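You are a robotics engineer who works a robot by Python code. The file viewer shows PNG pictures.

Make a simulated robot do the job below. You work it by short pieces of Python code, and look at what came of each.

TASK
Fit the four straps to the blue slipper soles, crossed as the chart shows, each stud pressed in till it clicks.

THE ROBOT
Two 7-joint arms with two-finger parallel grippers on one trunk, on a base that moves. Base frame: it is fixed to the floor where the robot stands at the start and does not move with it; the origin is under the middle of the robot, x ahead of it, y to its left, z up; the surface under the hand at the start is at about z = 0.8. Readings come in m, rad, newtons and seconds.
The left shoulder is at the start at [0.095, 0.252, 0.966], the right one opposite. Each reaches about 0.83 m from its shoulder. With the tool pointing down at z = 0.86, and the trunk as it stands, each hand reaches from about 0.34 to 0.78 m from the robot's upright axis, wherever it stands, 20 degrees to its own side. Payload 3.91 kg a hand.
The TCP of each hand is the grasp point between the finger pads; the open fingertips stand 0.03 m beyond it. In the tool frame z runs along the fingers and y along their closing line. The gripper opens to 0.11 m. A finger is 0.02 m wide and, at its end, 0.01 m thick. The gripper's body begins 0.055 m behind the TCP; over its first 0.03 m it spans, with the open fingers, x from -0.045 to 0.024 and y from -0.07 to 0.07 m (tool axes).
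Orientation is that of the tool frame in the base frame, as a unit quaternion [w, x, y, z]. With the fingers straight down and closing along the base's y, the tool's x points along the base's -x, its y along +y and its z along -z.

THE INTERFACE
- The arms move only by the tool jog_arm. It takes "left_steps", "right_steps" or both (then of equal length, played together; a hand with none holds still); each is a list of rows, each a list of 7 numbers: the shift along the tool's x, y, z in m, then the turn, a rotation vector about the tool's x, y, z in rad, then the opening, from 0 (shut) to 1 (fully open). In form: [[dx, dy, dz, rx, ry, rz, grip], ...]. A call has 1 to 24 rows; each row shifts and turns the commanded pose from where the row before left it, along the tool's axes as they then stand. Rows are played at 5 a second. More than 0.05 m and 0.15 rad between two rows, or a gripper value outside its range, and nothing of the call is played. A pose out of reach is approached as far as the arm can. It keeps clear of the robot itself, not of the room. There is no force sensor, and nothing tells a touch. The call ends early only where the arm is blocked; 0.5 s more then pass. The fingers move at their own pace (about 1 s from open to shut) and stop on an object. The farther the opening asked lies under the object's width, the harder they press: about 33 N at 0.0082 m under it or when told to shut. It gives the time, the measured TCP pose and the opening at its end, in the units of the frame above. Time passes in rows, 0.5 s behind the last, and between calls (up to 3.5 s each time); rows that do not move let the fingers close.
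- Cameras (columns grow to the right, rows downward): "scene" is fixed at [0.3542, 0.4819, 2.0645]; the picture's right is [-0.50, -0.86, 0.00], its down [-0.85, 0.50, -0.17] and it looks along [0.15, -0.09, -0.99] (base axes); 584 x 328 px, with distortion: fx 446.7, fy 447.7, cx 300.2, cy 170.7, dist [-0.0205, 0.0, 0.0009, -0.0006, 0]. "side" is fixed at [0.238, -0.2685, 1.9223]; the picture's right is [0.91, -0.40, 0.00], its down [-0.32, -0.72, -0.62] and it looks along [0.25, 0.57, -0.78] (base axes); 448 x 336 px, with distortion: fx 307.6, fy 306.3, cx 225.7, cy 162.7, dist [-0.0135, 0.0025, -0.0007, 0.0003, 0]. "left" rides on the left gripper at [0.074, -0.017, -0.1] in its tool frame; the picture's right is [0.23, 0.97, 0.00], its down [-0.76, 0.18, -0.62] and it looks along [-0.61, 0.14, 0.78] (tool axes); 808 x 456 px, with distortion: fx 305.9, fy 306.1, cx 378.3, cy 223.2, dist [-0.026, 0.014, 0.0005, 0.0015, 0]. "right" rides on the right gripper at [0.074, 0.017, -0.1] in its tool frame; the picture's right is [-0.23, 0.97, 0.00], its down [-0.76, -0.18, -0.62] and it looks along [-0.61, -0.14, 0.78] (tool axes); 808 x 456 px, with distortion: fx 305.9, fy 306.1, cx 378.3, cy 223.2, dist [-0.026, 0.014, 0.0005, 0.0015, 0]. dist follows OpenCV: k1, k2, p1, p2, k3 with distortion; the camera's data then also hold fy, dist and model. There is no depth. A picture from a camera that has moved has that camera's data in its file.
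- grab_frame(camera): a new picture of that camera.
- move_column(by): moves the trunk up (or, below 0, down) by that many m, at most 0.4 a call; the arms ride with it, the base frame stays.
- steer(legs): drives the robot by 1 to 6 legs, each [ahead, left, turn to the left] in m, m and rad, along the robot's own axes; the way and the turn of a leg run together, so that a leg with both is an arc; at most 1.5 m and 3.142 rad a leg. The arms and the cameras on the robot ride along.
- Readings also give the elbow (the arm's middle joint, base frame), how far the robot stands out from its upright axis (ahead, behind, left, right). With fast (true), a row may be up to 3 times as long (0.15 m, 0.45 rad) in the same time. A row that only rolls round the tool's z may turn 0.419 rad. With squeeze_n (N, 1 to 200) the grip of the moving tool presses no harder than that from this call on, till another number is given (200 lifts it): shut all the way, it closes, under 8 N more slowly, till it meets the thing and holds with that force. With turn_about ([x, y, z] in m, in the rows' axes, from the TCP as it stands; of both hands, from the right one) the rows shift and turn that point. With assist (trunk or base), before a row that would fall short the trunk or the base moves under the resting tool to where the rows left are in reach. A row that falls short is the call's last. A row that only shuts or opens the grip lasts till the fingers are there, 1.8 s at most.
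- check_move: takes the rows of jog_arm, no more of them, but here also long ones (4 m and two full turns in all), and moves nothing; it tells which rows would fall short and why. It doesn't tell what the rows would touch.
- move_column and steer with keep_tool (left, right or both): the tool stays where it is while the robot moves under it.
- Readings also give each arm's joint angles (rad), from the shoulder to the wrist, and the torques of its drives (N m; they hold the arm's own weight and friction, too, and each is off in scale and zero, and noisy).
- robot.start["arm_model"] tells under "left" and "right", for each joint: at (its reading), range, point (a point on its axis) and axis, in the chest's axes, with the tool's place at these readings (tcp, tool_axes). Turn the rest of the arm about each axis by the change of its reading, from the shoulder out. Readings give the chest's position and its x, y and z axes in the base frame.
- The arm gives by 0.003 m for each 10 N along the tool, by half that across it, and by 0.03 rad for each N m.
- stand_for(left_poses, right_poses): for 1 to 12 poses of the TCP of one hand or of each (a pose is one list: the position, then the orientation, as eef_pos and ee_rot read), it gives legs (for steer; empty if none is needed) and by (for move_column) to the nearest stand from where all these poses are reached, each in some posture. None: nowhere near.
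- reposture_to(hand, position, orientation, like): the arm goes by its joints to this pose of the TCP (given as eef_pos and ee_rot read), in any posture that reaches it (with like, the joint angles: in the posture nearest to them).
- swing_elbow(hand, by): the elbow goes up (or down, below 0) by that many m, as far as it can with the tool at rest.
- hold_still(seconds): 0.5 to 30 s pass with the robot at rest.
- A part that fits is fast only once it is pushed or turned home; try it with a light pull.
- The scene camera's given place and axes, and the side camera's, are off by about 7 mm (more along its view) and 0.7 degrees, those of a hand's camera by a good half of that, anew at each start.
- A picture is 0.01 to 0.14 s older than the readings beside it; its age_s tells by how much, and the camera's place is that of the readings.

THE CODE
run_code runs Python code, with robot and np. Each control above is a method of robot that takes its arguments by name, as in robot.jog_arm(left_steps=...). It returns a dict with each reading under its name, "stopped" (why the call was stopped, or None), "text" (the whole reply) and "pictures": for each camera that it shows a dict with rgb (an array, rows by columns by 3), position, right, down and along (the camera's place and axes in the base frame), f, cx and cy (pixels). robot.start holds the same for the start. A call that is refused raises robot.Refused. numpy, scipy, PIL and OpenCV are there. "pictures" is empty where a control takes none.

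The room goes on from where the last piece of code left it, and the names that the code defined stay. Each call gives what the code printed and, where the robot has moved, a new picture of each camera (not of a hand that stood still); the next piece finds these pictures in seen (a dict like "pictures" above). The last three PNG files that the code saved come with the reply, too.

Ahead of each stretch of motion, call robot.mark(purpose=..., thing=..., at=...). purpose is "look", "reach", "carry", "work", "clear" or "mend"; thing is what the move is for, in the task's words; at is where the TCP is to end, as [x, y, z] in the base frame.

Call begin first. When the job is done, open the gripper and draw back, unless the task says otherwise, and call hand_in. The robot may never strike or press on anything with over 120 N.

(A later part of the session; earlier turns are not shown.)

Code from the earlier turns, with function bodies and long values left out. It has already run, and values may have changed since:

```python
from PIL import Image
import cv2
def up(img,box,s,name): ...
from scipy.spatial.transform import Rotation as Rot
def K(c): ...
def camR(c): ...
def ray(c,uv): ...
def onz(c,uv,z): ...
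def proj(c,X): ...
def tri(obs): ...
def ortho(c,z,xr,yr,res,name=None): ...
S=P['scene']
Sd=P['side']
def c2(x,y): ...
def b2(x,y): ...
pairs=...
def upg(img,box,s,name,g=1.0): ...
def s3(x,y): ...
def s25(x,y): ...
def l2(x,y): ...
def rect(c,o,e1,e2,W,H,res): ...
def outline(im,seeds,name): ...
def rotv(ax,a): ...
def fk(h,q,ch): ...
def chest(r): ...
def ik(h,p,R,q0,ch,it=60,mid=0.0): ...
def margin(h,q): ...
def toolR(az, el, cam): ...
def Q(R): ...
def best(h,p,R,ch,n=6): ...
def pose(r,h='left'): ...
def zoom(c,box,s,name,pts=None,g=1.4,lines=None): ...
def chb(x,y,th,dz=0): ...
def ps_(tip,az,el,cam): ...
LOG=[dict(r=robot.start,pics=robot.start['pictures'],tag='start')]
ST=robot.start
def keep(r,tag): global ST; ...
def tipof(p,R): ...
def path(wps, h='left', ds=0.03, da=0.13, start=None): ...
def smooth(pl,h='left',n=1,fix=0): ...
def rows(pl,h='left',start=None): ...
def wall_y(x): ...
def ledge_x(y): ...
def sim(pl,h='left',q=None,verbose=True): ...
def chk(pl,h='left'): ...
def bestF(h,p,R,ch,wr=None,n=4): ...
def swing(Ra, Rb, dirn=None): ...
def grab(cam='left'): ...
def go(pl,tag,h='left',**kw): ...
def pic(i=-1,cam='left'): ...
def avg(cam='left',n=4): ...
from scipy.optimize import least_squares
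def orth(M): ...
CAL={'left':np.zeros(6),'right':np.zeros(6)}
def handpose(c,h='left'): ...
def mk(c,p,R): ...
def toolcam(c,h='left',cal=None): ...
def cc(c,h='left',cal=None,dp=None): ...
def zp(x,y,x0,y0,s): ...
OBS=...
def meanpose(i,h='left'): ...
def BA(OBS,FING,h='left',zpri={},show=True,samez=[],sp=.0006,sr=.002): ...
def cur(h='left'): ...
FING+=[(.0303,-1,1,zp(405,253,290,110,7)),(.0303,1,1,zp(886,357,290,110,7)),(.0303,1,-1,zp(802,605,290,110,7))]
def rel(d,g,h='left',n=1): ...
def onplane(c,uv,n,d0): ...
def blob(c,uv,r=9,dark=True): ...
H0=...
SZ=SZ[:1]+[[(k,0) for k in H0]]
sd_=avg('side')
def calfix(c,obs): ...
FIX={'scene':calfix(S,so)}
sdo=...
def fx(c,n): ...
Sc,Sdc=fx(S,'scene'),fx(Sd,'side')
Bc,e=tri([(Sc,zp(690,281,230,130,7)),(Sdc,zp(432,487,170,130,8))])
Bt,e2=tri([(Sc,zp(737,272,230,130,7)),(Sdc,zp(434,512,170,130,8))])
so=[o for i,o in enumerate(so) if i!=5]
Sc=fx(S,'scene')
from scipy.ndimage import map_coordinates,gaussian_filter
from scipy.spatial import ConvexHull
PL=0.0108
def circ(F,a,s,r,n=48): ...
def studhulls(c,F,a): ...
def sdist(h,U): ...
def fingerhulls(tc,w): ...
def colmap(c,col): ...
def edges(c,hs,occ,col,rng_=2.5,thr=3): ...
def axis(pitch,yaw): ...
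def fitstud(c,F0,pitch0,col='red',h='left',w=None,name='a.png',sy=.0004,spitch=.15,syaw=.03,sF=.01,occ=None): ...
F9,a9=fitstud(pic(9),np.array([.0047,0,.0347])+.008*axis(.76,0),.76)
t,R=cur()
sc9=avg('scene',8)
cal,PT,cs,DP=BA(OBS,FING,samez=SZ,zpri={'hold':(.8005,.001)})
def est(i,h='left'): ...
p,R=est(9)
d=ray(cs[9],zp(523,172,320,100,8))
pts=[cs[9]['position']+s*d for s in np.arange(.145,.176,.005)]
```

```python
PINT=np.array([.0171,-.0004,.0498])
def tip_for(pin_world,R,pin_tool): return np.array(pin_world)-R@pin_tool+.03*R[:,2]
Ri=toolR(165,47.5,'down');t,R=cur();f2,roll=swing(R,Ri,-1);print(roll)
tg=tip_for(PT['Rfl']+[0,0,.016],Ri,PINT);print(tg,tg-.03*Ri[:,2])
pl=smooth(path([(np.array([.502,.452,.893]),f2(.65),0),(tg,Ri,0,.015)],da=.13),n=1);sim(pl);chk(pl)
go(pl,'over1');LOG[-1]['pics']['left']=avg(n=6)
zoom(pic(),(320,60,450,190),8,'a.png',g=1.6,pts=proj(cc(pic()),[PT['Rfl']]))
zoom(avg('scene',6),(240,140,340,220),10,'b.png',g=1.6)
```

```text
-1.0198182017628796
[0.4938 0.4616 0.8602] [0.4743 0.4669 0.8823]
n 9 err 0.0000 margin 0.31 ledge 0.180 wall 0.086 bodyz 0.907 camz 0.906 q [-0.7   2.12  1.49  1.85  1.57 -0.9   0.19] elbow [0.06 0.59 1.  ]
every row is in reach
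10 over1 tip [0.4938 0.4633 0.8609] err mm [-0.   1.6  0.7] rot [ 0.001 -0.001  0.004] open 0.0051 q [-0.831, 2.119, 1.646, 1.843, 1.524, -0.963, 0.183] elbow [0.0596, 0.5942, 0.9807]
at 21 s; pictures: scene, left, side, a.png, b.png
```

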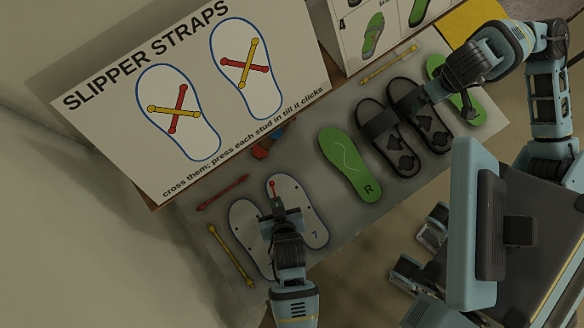

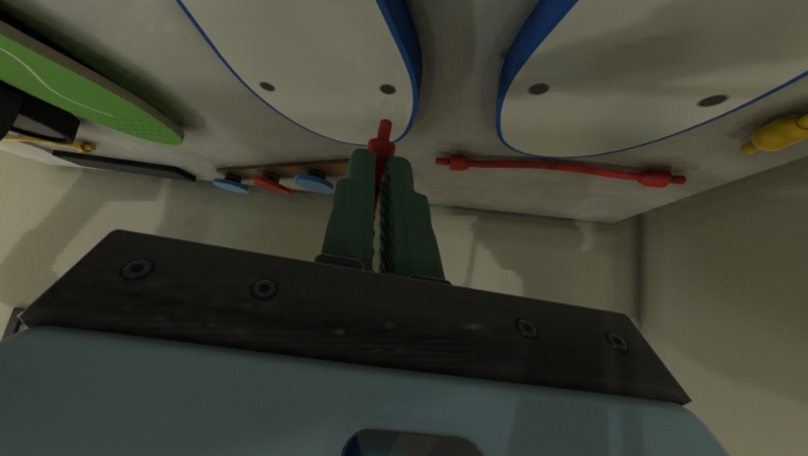

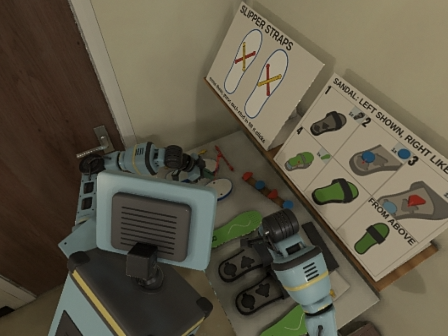

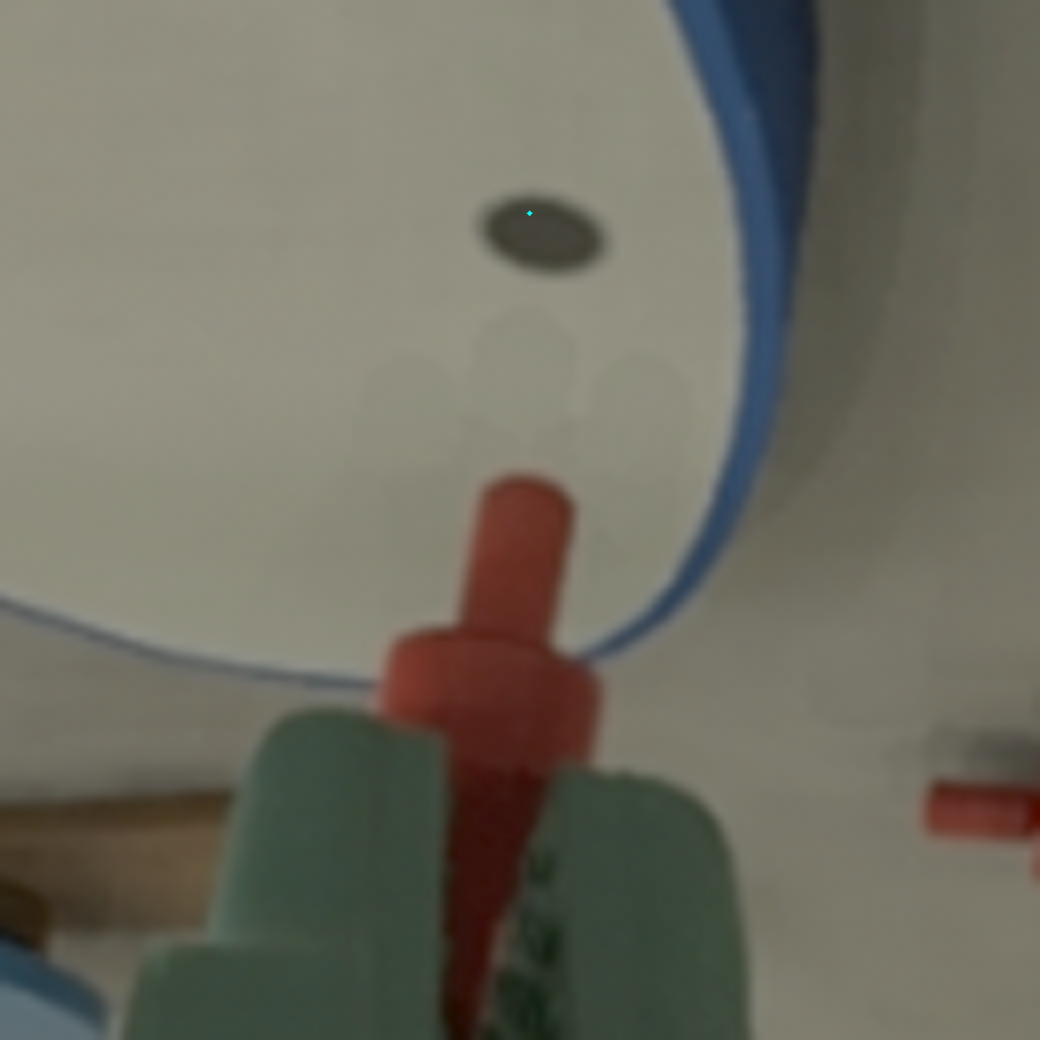

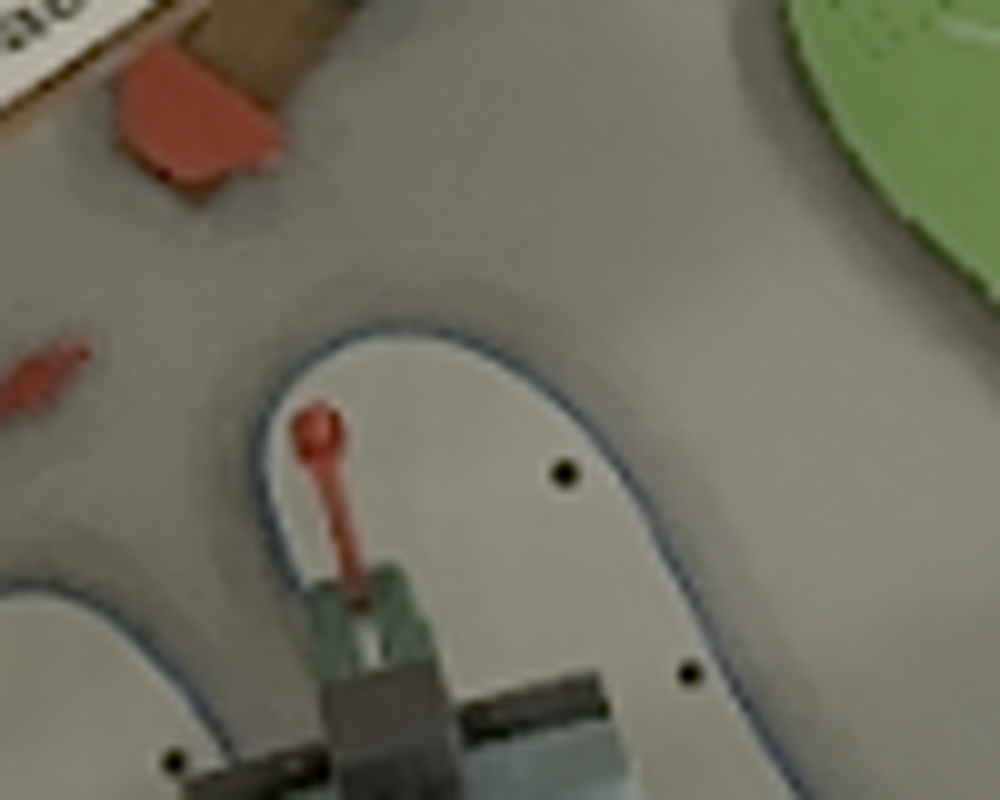

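```python
for k,uv,r_ in [('Rfl',(387.5,89),12),('Rfr',(267,86),11),('Lfr',(539,89),14),('Lfl',(712,100),18)]: OBS[k].append((10,blob(pic(10),uv,r_),.3))
cal,PT,cs,DP=BA(OBS,FING,samez=SZ,zpri={'hold':(.8005,.001)});CAL['left']=cal
def edges(c,hs,occ,col,rng_=2.5,thr=6):
    Y=(c['rgb'].astype(np.float32)@np.array([.299,.587,.114],np.float32));pts=[]
    for k,h in enumerate(hs):
        hh=np.vstack([h,h[:1]]);d=np.r_[0,np.cumsum(np.linalg.norm(np.diff(hh,axis=0),axis=1))];s=np.arange(0,d[-1],.8)
        U=np.c_[np.interp(s,d,hh[:,0]),np.interp(s,d,hh[:,1])];T=np.roll(U,-1,0)-np.roll(U,1,0);N=np.c_[T[:,1],-T[:,0]];N/=np.linalg.norm(N,axis=1)[:,None]
        ok=sdist(hs[1-k],U)>1.5
        for o in occ: ok&=sdist(o,U)>2.
        t=np.arange(-rng_-1.,rng_+1.01,.1)
        for u,n in zip(U[ok],N[ok]):
            q=(u+t[:,None]*n).astype(np.float32);pr=cv2.remap(Y,q[:,0][None],q[:,1][None],cv2.INTER_CUBIC)[0]
            g=pr[10:]-pr[:-10];tt=t[5:-5]
            if col!='red': g=np.abs(g)
            i=np.argmax(g)
            if g[i]<thr or i<3 or i>len(g)-4:continue
            w=np.clip(g-.6*g[i],0,None)*(np.abs(tt-tt[i])<1.2);pts.append((*(u+n*(w@tt/w.sum())),k))
    return np.array(pts)
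F10,a10=fitstud(pic(10),PINT-PL*axis(.74,0),.74,name='a.png',sF=.002)
F6,a6=fitstud(pic(5),est(5)[1].T@(PT['r1tip']-est(5)[0])-PL*axis(.75,0),np.radians(43),w=.0303,sy=.003,name='b.png')
print('truth',est(5)[1].T@(PT['r1tip']-est(5)[0]))
p,R=est(10);print('hole in tool',R.T@(PT['Rfl']-p),'pin world',p+R@PINT,PT['Rfl'])
print(onz(Sc,zp(318,432,240,140,10),1.0))
```

```text
cal [-0.0059  0.0017  0.0015  0.0053  0.0051 -0.0051] sd [0.0004 0.0003 0.0009 0.002  0.0024 0.0018] fg [0.0097 0.0008 0.0294] cost 19.2
r1tip [0.6011 0.348  0.8069] sd [0.7 0.4 0.8] []
r1col [0.5846 0.3465 0.8069] sd [0.7 0.4 0.8] []
r2tip [0.6032 0.4949 0.8068] sd [0.7 0.7 0.8] []
r2col [0.6017 0.512  0.8069] sd [0.9 0.9 0.8] []
hold [0.6222 0.4475 0.8   ] sd [0.7 0.5 0.8] []
r2face [0.6013 0.505  0.8086] sd [0.9 1.2 1.3] []
Rfl [0.4945 0.4611 0.818 ] sd [0.6 0.4 0.7] []
Rfr [0.5011 0.3937 0.818 ] sd [0.6 0.4 0.7] []
Rrr [0.4344 0.3911 0.818 ] sd [0.6 0.4 0.8] []
Rrl [0.4289 0.4466 0.818 ] sd [0.6 0.4 0.8] []
Lfr [0.4844 0.5294 0.8179] sd [0.7 0.5 0.7] []
Lfl [0.4828 0.5972 0.818 ] sd [0.8 0.7 0.7] []
Lrr [0.4174 0.5359 0.818 ] sd [0.6 0.5 0.8] []
Lrl [0.4162 0.5918 0.818 ] sd [0.7 0.6 0.8] []
fing [[-0.5, -0.3], [-0.3, 0.8], [-0.2, 0.1], [-1.0, -0.1], [0.4, 0.2], [0.1, 0.0], [0.2, -0.2], [0.1, -0.2], [0.2, 0.3], [0.2, -0.6]]
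face [0.0074 0.0004 0.0475] pin [0.0163 0.0003 0.0536] pitch 55.7 yaw -0.4 bias -0.03 sd [0.6 0.2 1.7] [1.5 0.4] n 95 rms 0.27
face [ 0.0045 -0.0017  0.0296] pin [ 0.0103 -0.0003  0.0386] pitch 33.0 yaw 7.3 bias -0.05 sd [0.6 0.1 1.2] [1.  0.4] n 76 rms 0.34
truth [0.0043 0.0011 0.0537]
hole in tool [ 0.0289 -0.002   0.0626] pin world [0.4949 0.4626 0.8355] [0.4945 0.4611 0.818 ]
[0.5182 0.4533 1.    ]
at 21 s; pictures: a.png, b.png
```

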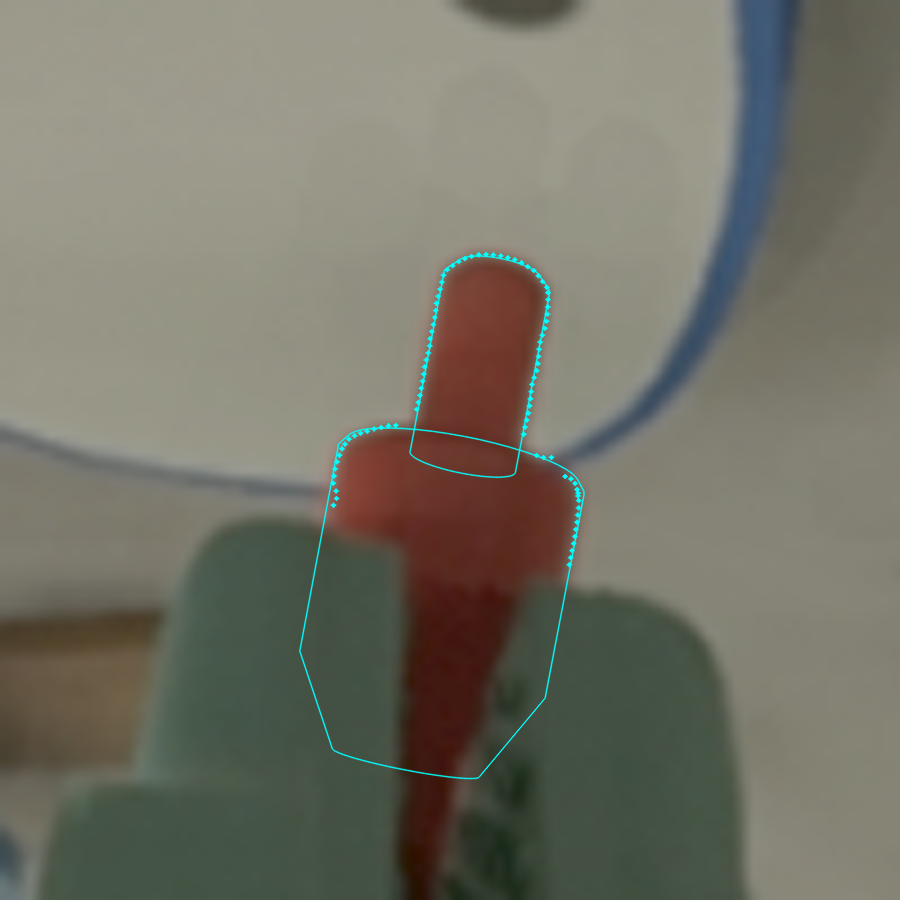

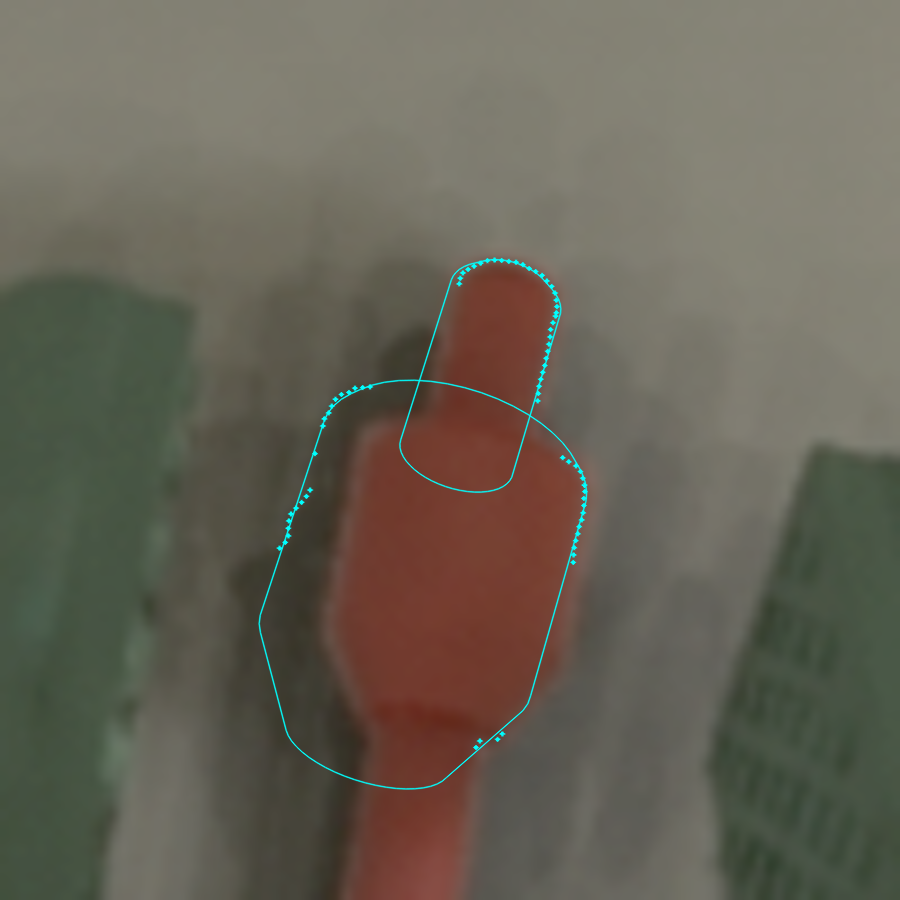

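```python
PL=.012
PINT=np.array([.0167,-.0003,.051])
def setcur(i,h='left'):
    global CUR;CUR=(LOG[i]['r'],h,est(i,h))
CUR=(None,None,None);_cur=cur
def cur(h='left'):
    if CUR[0] is ST and CUR[1]==h: p,R=CUR[2];return tipof(p,R),R
    return _cur(h)
setcur(10)
Ri=toolR(165,45,'down');tg=tip_for(PT['Rfl']+[0,0,.0025],Ri,PINT)
pl=path([(tg,Ri,0)],ds=.006);go(pl,'aim1');LOG[-1]['pics']['left']=avg(n=6)
def aimshow(i,hole,pin,name='a.png',h='left',ax=None):
    c=pic(i,h);tc=toolcam(c,h);u=proj(tc,pin)[0]
    zoom(c,(u[0]-45,u[1]-40,u[0]+45,u[1]+50),11,name,g=1.5,pts=[u,proj(cc(c,h),hole)[0]])
aimshow(-1,PT['Rfl'],PINT);print(ST['left_joint torques'])
```

```text
11 aim1 tip [0.4908 0.4622 0.8467] err mm [-0.9  0.  -0.5] rot [-0.004  0.006 -0.   ] open 0.0051 q [-0.866, 2.086, 1.632, 1.881, 1.491, -0.888, 0.197] elbow [0.046, 0.5973, 0.9739]
[16.13, -0.09, 9.26, -0.4, 0.02, 0.73, -0.12]
at 22 s; pictures: scene, left, side, a.png
```

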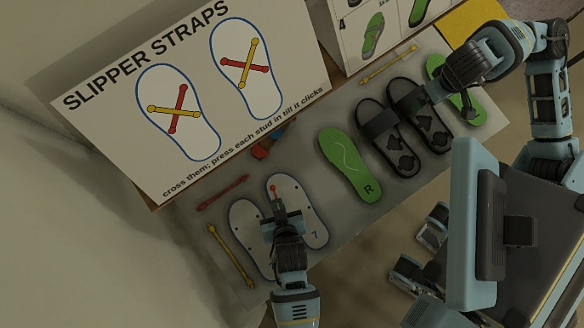

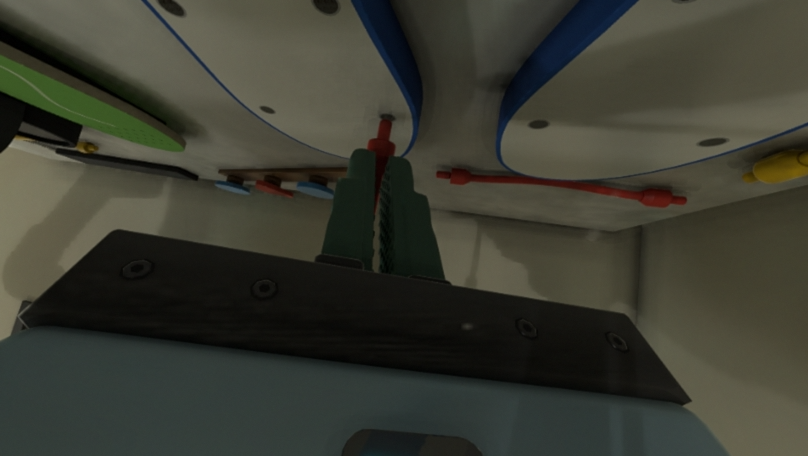

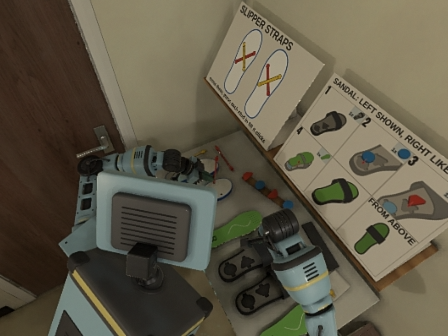

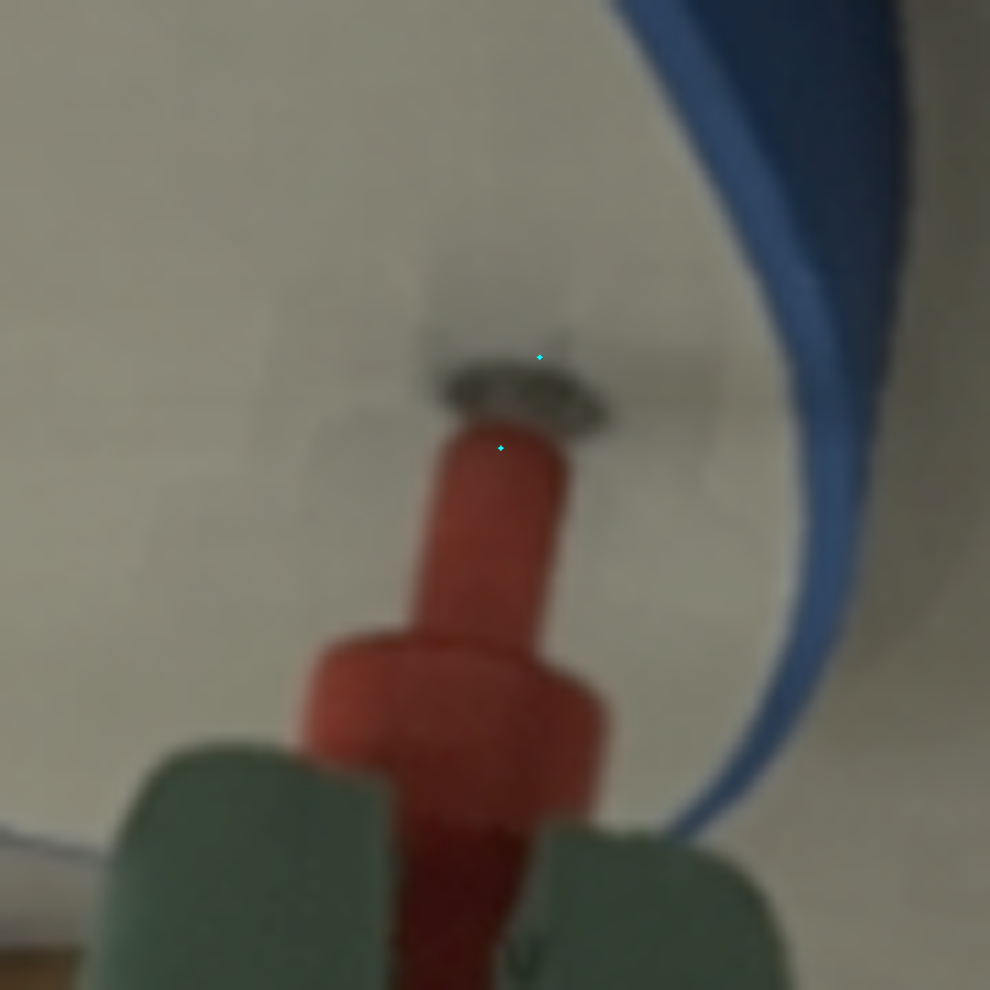

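```python
pu=proj(toolcam(pic()),PINT)[0];x0,y0=int(pu[0]-45),int(pu[1]-40)
for k,uv,r_ in [('Rfr',(267,110),11),('Lfr',(539,124),14),('Lfl',(712,142),18)]: OBS[k].append((11,blob(pic(11),uv,r_),.3))
OBS['Rfl'].append((11,zp(526,400,x0,y0,11),.35));OBS['Rrr'].append((11,(172,7),1.));OBS['Rrl'].append((11,(326,4.5),1.))
cal,PT,cs,DP=BA(OBS,FING,samez=SZ,zpri={'hold':(.8005,.001)},show=False);CAL['left']=cal
p,R=est(11);setcur(11);print(cal,DP[11],'pin-hole',p+R@PINT-PT['Rfl'],'axis',R@axis(np.radians(45),0))
print(proj(toolcam(pic()),PINT),zp(503,447,x0,y0,11))
```

```text
[-0.0057  0.0016  0.0013  0.0044  0.0044 -0.0046] [-0.0011  0.0005 -0.0013  0.0008  0.0009 -0.0017] pin-hole [-0.0012 -0.0006  0.003 ] axis [-0.0041 -0.0034 -1.    ]
[[384.9668 121.2113]] (385.27272727272725, 121.18181818181819)
at 22 s; pictures: none, as the robot has not moved
```

```python
t,R=cur()
robot.mark(purpose='work',thing='red strap stud into the right sole, front inner hole',at=list(t-.03*R[:,2]+[.0012,.0006,-.015]))
pl=[(t+[.0012,.0006,-dz],R,0) for dz in(.001,.003,.005,.007,.009)]
go(pl,'half1');LOG[-1]['pics']['left']=avg(n=4);aimshow(-1,PT['Rfl'],PINT);print(ST['left_joint torques'])
```

```text
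12 half1 tip [0.4913 0.4626 0.8404] err mm [-0.5  0.2  1.5] rot [ 0.    -0.005  0.001] open 0.0051 q [-0.826, 2.086, 1.553, 1.878, 1.494, -0.836, 0.199] elbow [0.0487, 0.5986, 0.9801]
[13.51, 0.66, 6.75, -0.25, -0.05, 0.17, -0.03]
at 23 s; pictures: scene, left, side, a.png
```

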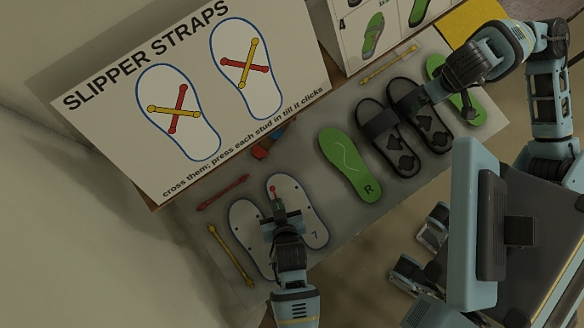

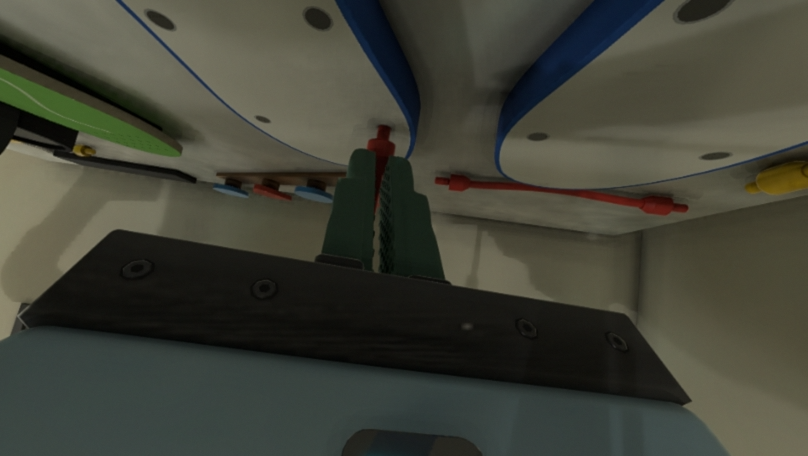

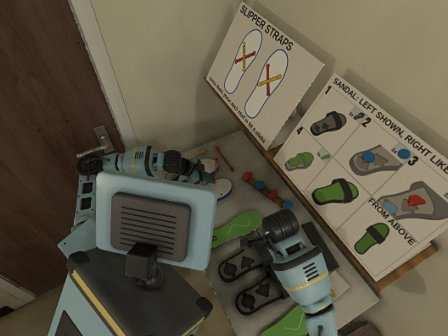

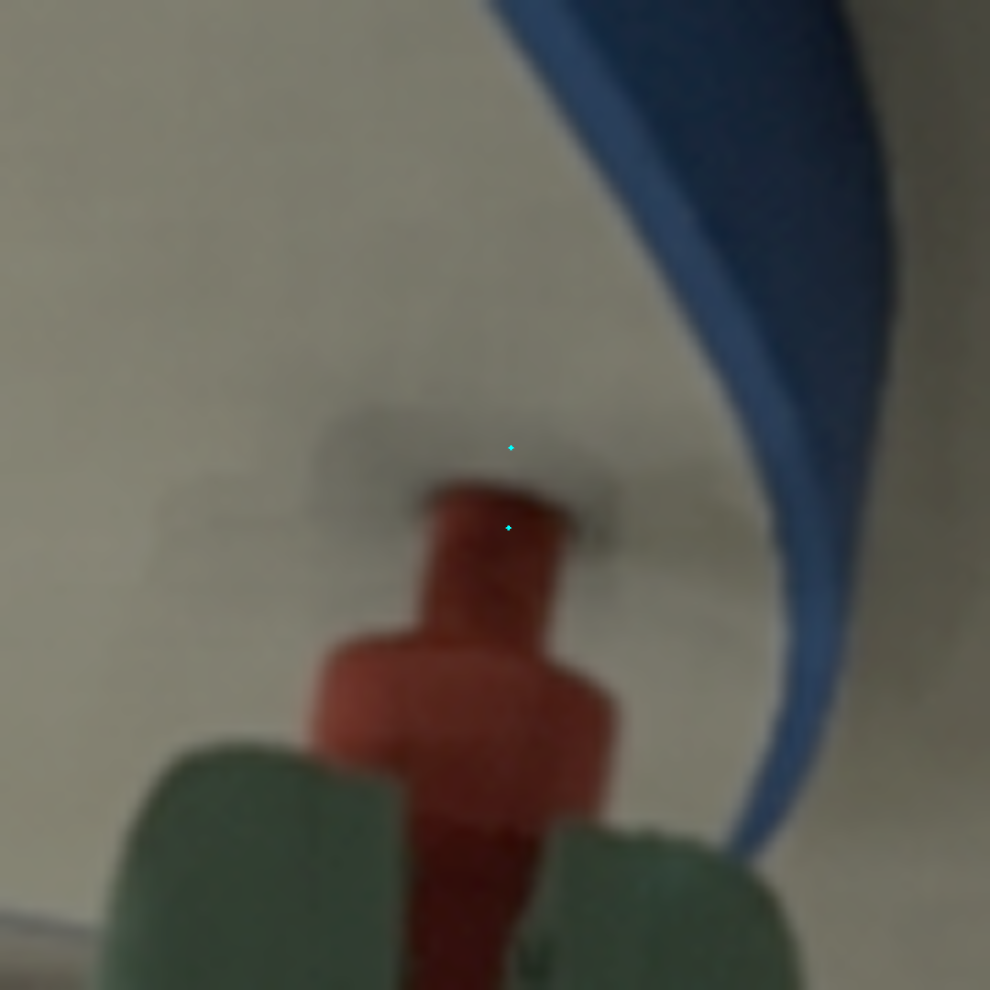

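```python
def push(dz,tag,h='left',step=.002,dxy=(0,0),g=0):
    t,R=cur(h);n=int(np.ceil(abs(dz)/step-1e-9))
    pl=[(t+np.array([dxy[0],dxy[1],-dz])*(i+1)/n,R,g) for i in range(n)]
    go(pl,tag,h);LOG[-1]['pics'][h]=avg(h,4);print('torques',ST[h+'_joint torques'])
push(.010,'press1');aimshow(-1,PT['Rfl'],PINT)
```

```text
13 press1 tip [0.4922 0.4613 0.8353] err mm [ 0.5 -0.9  4.7] rot [ 0.003 -0.016 -0.002] open 0.0052 q [-0.833, 2.08, 1.545, 1.885, 1.473, -0.812, 0.202] elbow [0.0437, 0.5974, 0.9799]
torques [9.48, 0.35, 3.11, -0.08, 0.01, -0.73, -0.04]
at 25 s; pictures: scene, left, side, a.png
```

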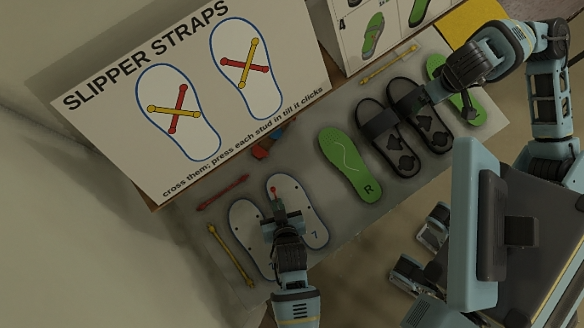

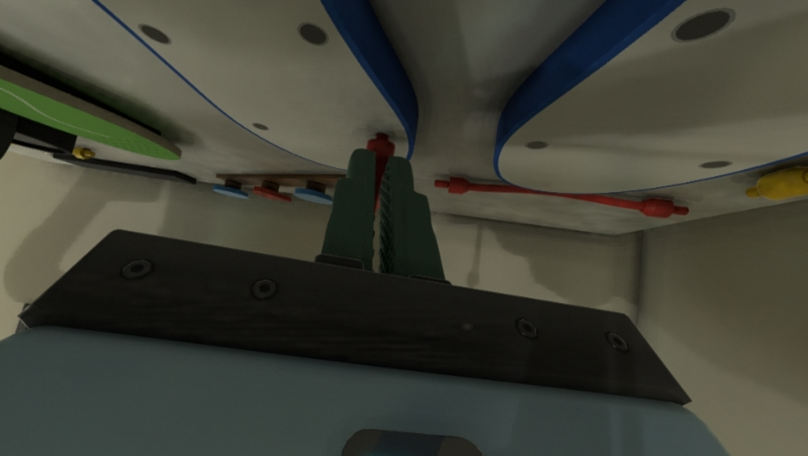

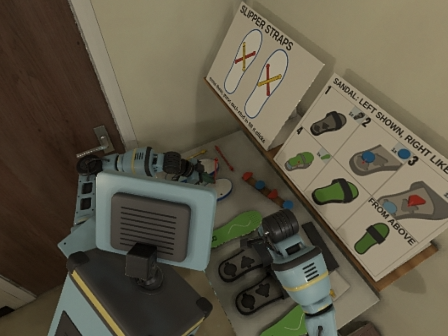

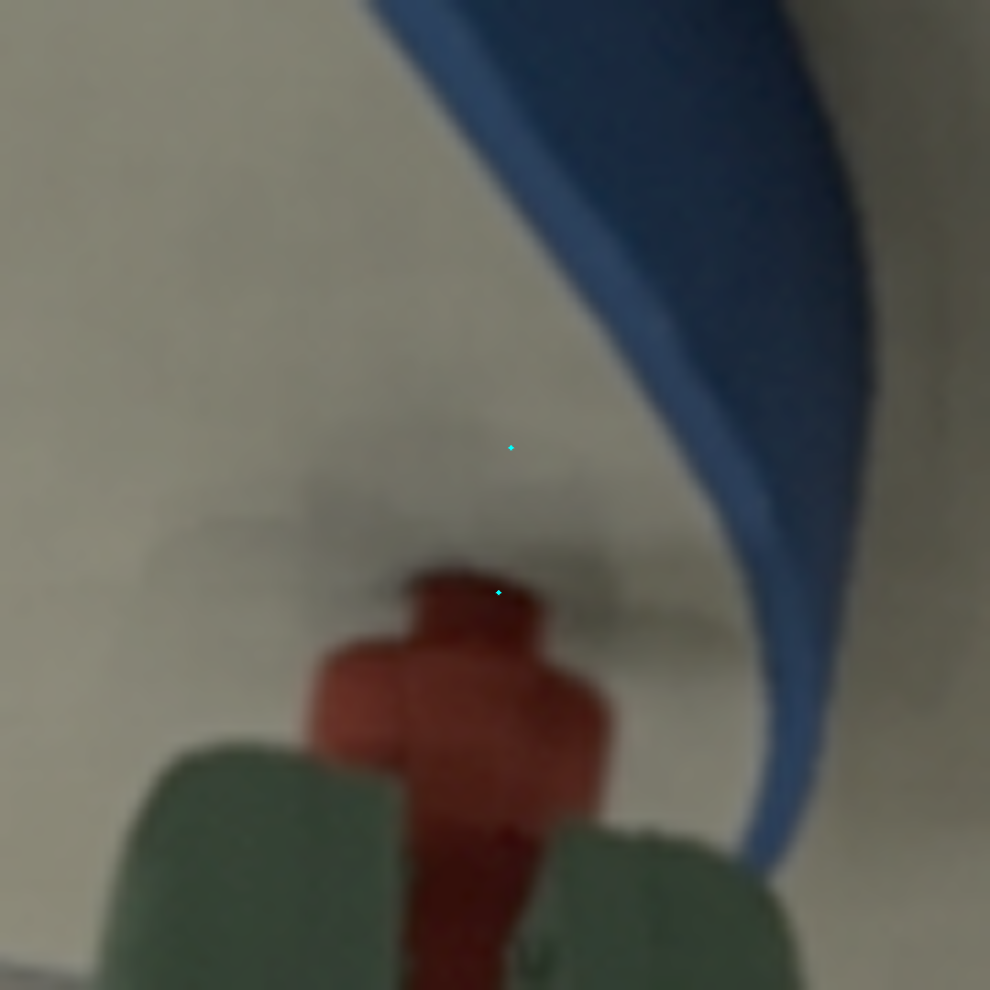

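```python
push(.009,'press1b');aimshow(-1,PT['Rfl'],PINT)
```

```text
14 press1b tip [0.492  0.4617 0.8312] err mm [-0.2  0.3  3.7] rot [-0.002 -0.007 -0.003] open 0.0052 q [-0.841, 2.075, 1.536, 1.888, 1.463, -0.791, 0.204] elbow [0.0467, 0.5961, 0.9778]
torques [6.54, 0.72, 0.34, -0.43, -0.03, -1.44, -0.05]
at 26 s; pictures: scene, left, side, a.png
```

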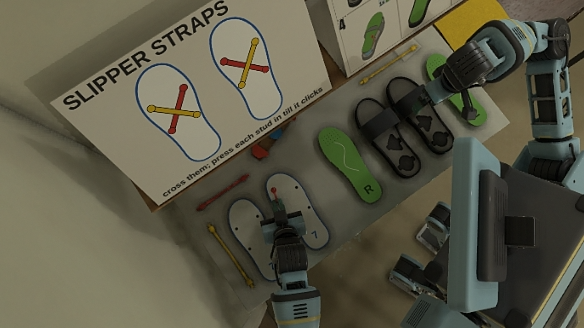

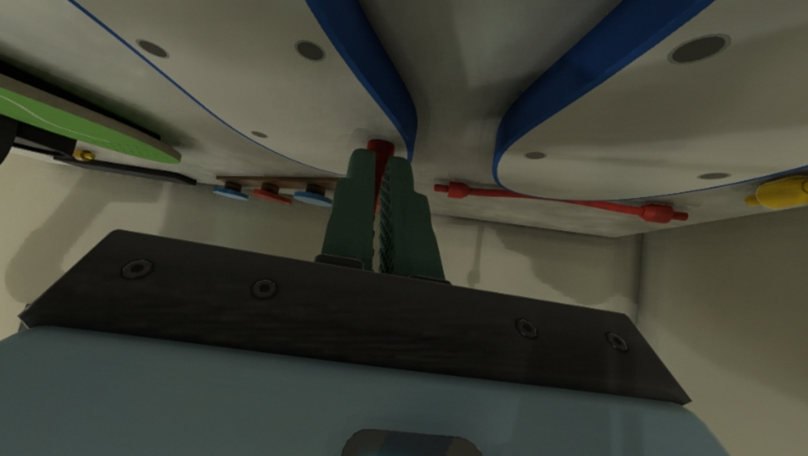

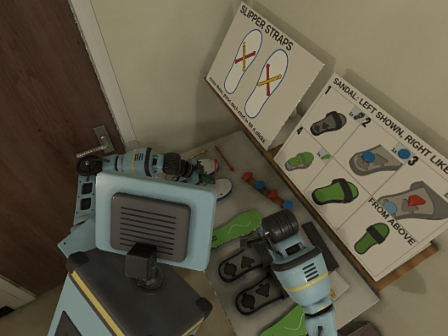

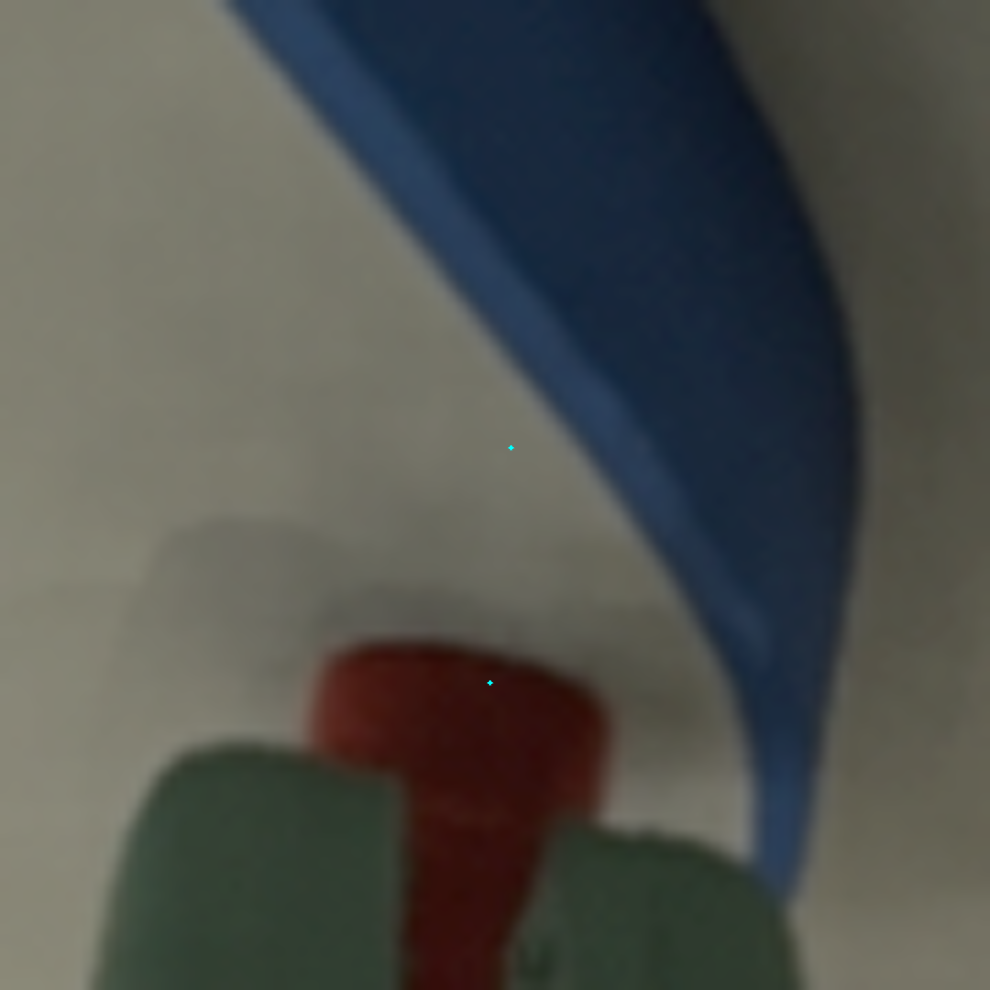

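```python
push(.004,'press1c');aimshow(-1,PT['Rfl'],PINT)
def locate(i,pts,h='left',show=True,sp=.001,sr=.003):
    # hand pose from known world points; pts: list of (X,uv,sigma)
    mp=meanpose(i,h);c=pic(i,h)
    f=lambda x:np.r_[x[:3]/sp,x[3:]/sr,np.concatenate([(proj(cc(c,h,None,mp+x),X)[0]-uv)/s for X,uv,s in pts])]
    s=least_squares(f,np.zeros(6),x_scale=1e-3,loss='soft_l1',f_scale=2);DP[i]=mp+s.x
    if show: print('loc',i,np.round(s.x*1e3,1),np.round(s.fun[6:],1),tipof(*est(i,h)))
    return est(i,h)
def seeholes(i,names,h='left'):
    c=cc(pic(i,h),h,None,meanpose(i,h));out=[]
    for k in names:
        u=proj(c,PT[k])[0];d=(PT[k]-c['position'])@c['along'];r=int(.004*306/d*1.0*(1+((u[0]-378)/306)**2)**.5*1.5+3)
        if d>0 and r<u[0]<808-r and 6<u[1]<300: out.append((PT[k],blob(pic(i,h),u,r),.4))
    return out
for i in (12,13,14,15): locate(i,seeholes(i,['Rfr','Rrr','Rrl','Lfr','Lfl']))
```

```text
15 press1c tip [0.4917 0.4619 0.8309] err mm [-0.2  0.3  2.6] rot [ 0.001 -0.006  0.002] open 0.0052 q [-0.843, 2.072, 1.534, 1.892, 1.457, -0.778, 0.204] elbow [0.0447, 0.597, 0.9755]
torques [3.17, 0.71, -2.38, -0.6, 0.02, -2.29, -0.07]
loc 12 [ 0.8  0.1  0.7 -0.2  0.4 -0.6] [-1.1 -0.9  0.7 -0.2 -0.6  0.3  1.2 13.9 -0.3 -1.7] [0.4924 0.4623 0.8413]
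loc 13 [ 0.2  1.   0.7  0.1  0.6 -0.1] [-0.8 -0.9  0.5 -0.1 -0.5  0.2  1.1 15.5 -0.2 -1.6] [0.4924 0.4624 0.8372]
loc 14 [-0.2  0.9  0.5  1.3  1.2  0.8] [-0.9 -1.2  0.8 -0.2 -1.   0.3  2.  17.1 -0.3 -1.5] [0.4917 0.4625 0.8328]
loc 15 [-0.2  0.5  0.9  0.7  0.5 -1.7] [-1.1 -0.8  0.7 -0.2 -0.8  0.2  3.3 17.4 -0.6 -1.5] [0.4915 0.4625 0.8325]
at 26 s; pictures: scene, side, a.png
```

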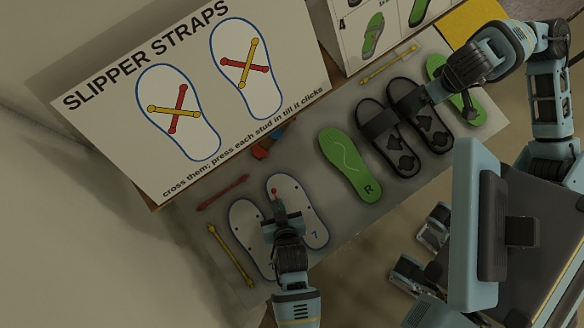

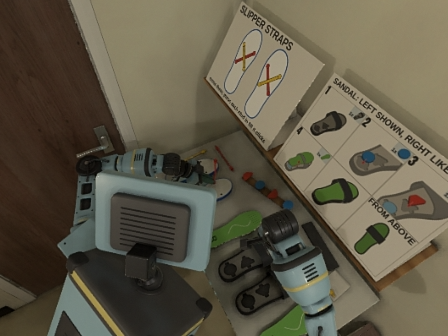

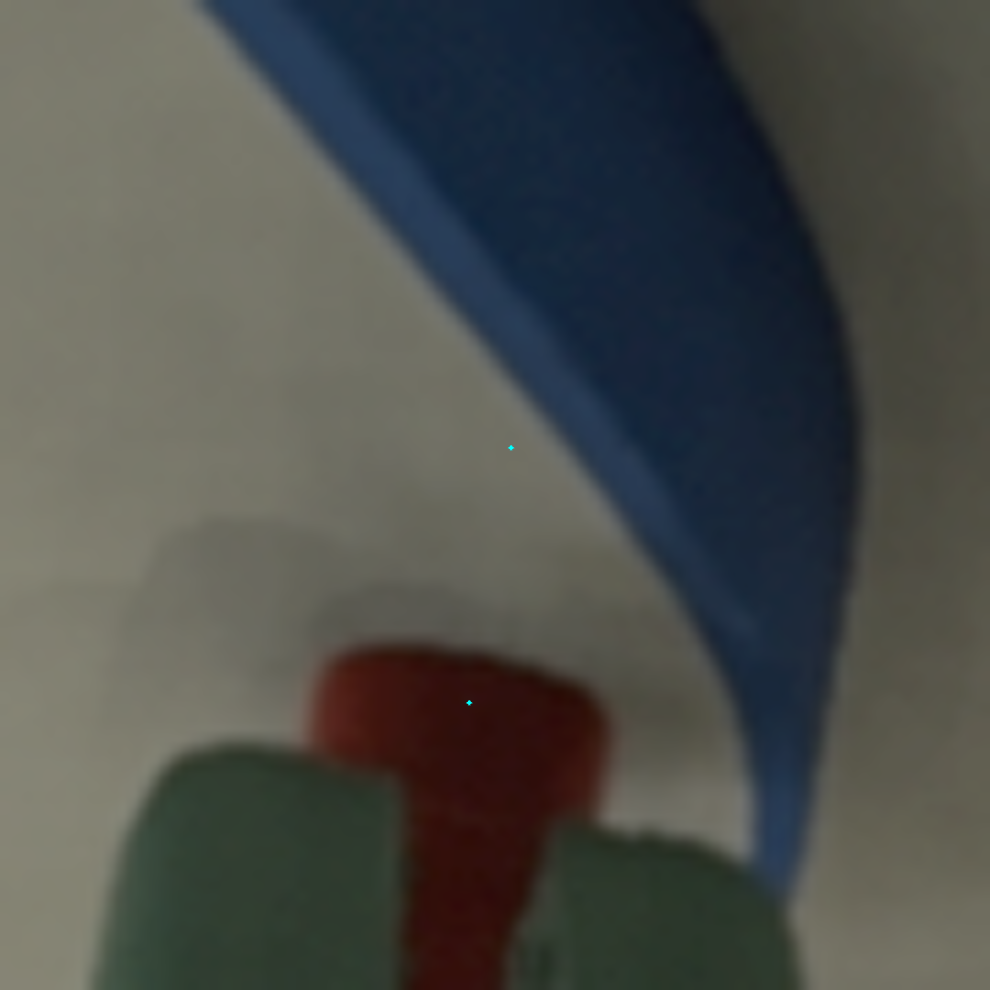

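```python
push(-.0205,'pull1',step=.005);aimshow(-1,PT['Rfl'],PINT)
i=len(LOG)-1
print([ (np.round(proj(cc(pic(i),'left',None,meanpose(i)),X)[0],1),np.round(uv,1)) for X,uv,s in seeholes(i,['Rfr','Rrr','Rrl','Lfl'])])
a=zoom(pic(14),(100,0,600,230),2,None,g=1.6);b=zoom(pic(i),(100,0,600,230),2,None,g=1.6);Image.fromarray(np.vstack([a,b])).save('b.png')
```

```text
16 pull1 tip [0.4936 0.4636 0.8343] err mm [  1.9   1.6 -17.9] rot [0.005 0.035 0.002] open 0.0052 q [-0.815, 2.091, 1.527, 1.873, 1.489, -0.822, 0.199] elbow [0.0467, 0.6006, 0.981]
torques [17.2, 1.13, 9.2, -0.17, -0.1, 0.77, -0.02]
[(array([255.9, 127.6]), array([260.8, 130.8])), (array([147.8,  31.9]), array([158.3,  38.8])), (array([307.7,  31.4]), array([314.5,  45.1])), (array([715.5, 165.3]), array([714.9, 165.1]))]
at 28 s; pictures: scene, left, side, a.png, b.png
```

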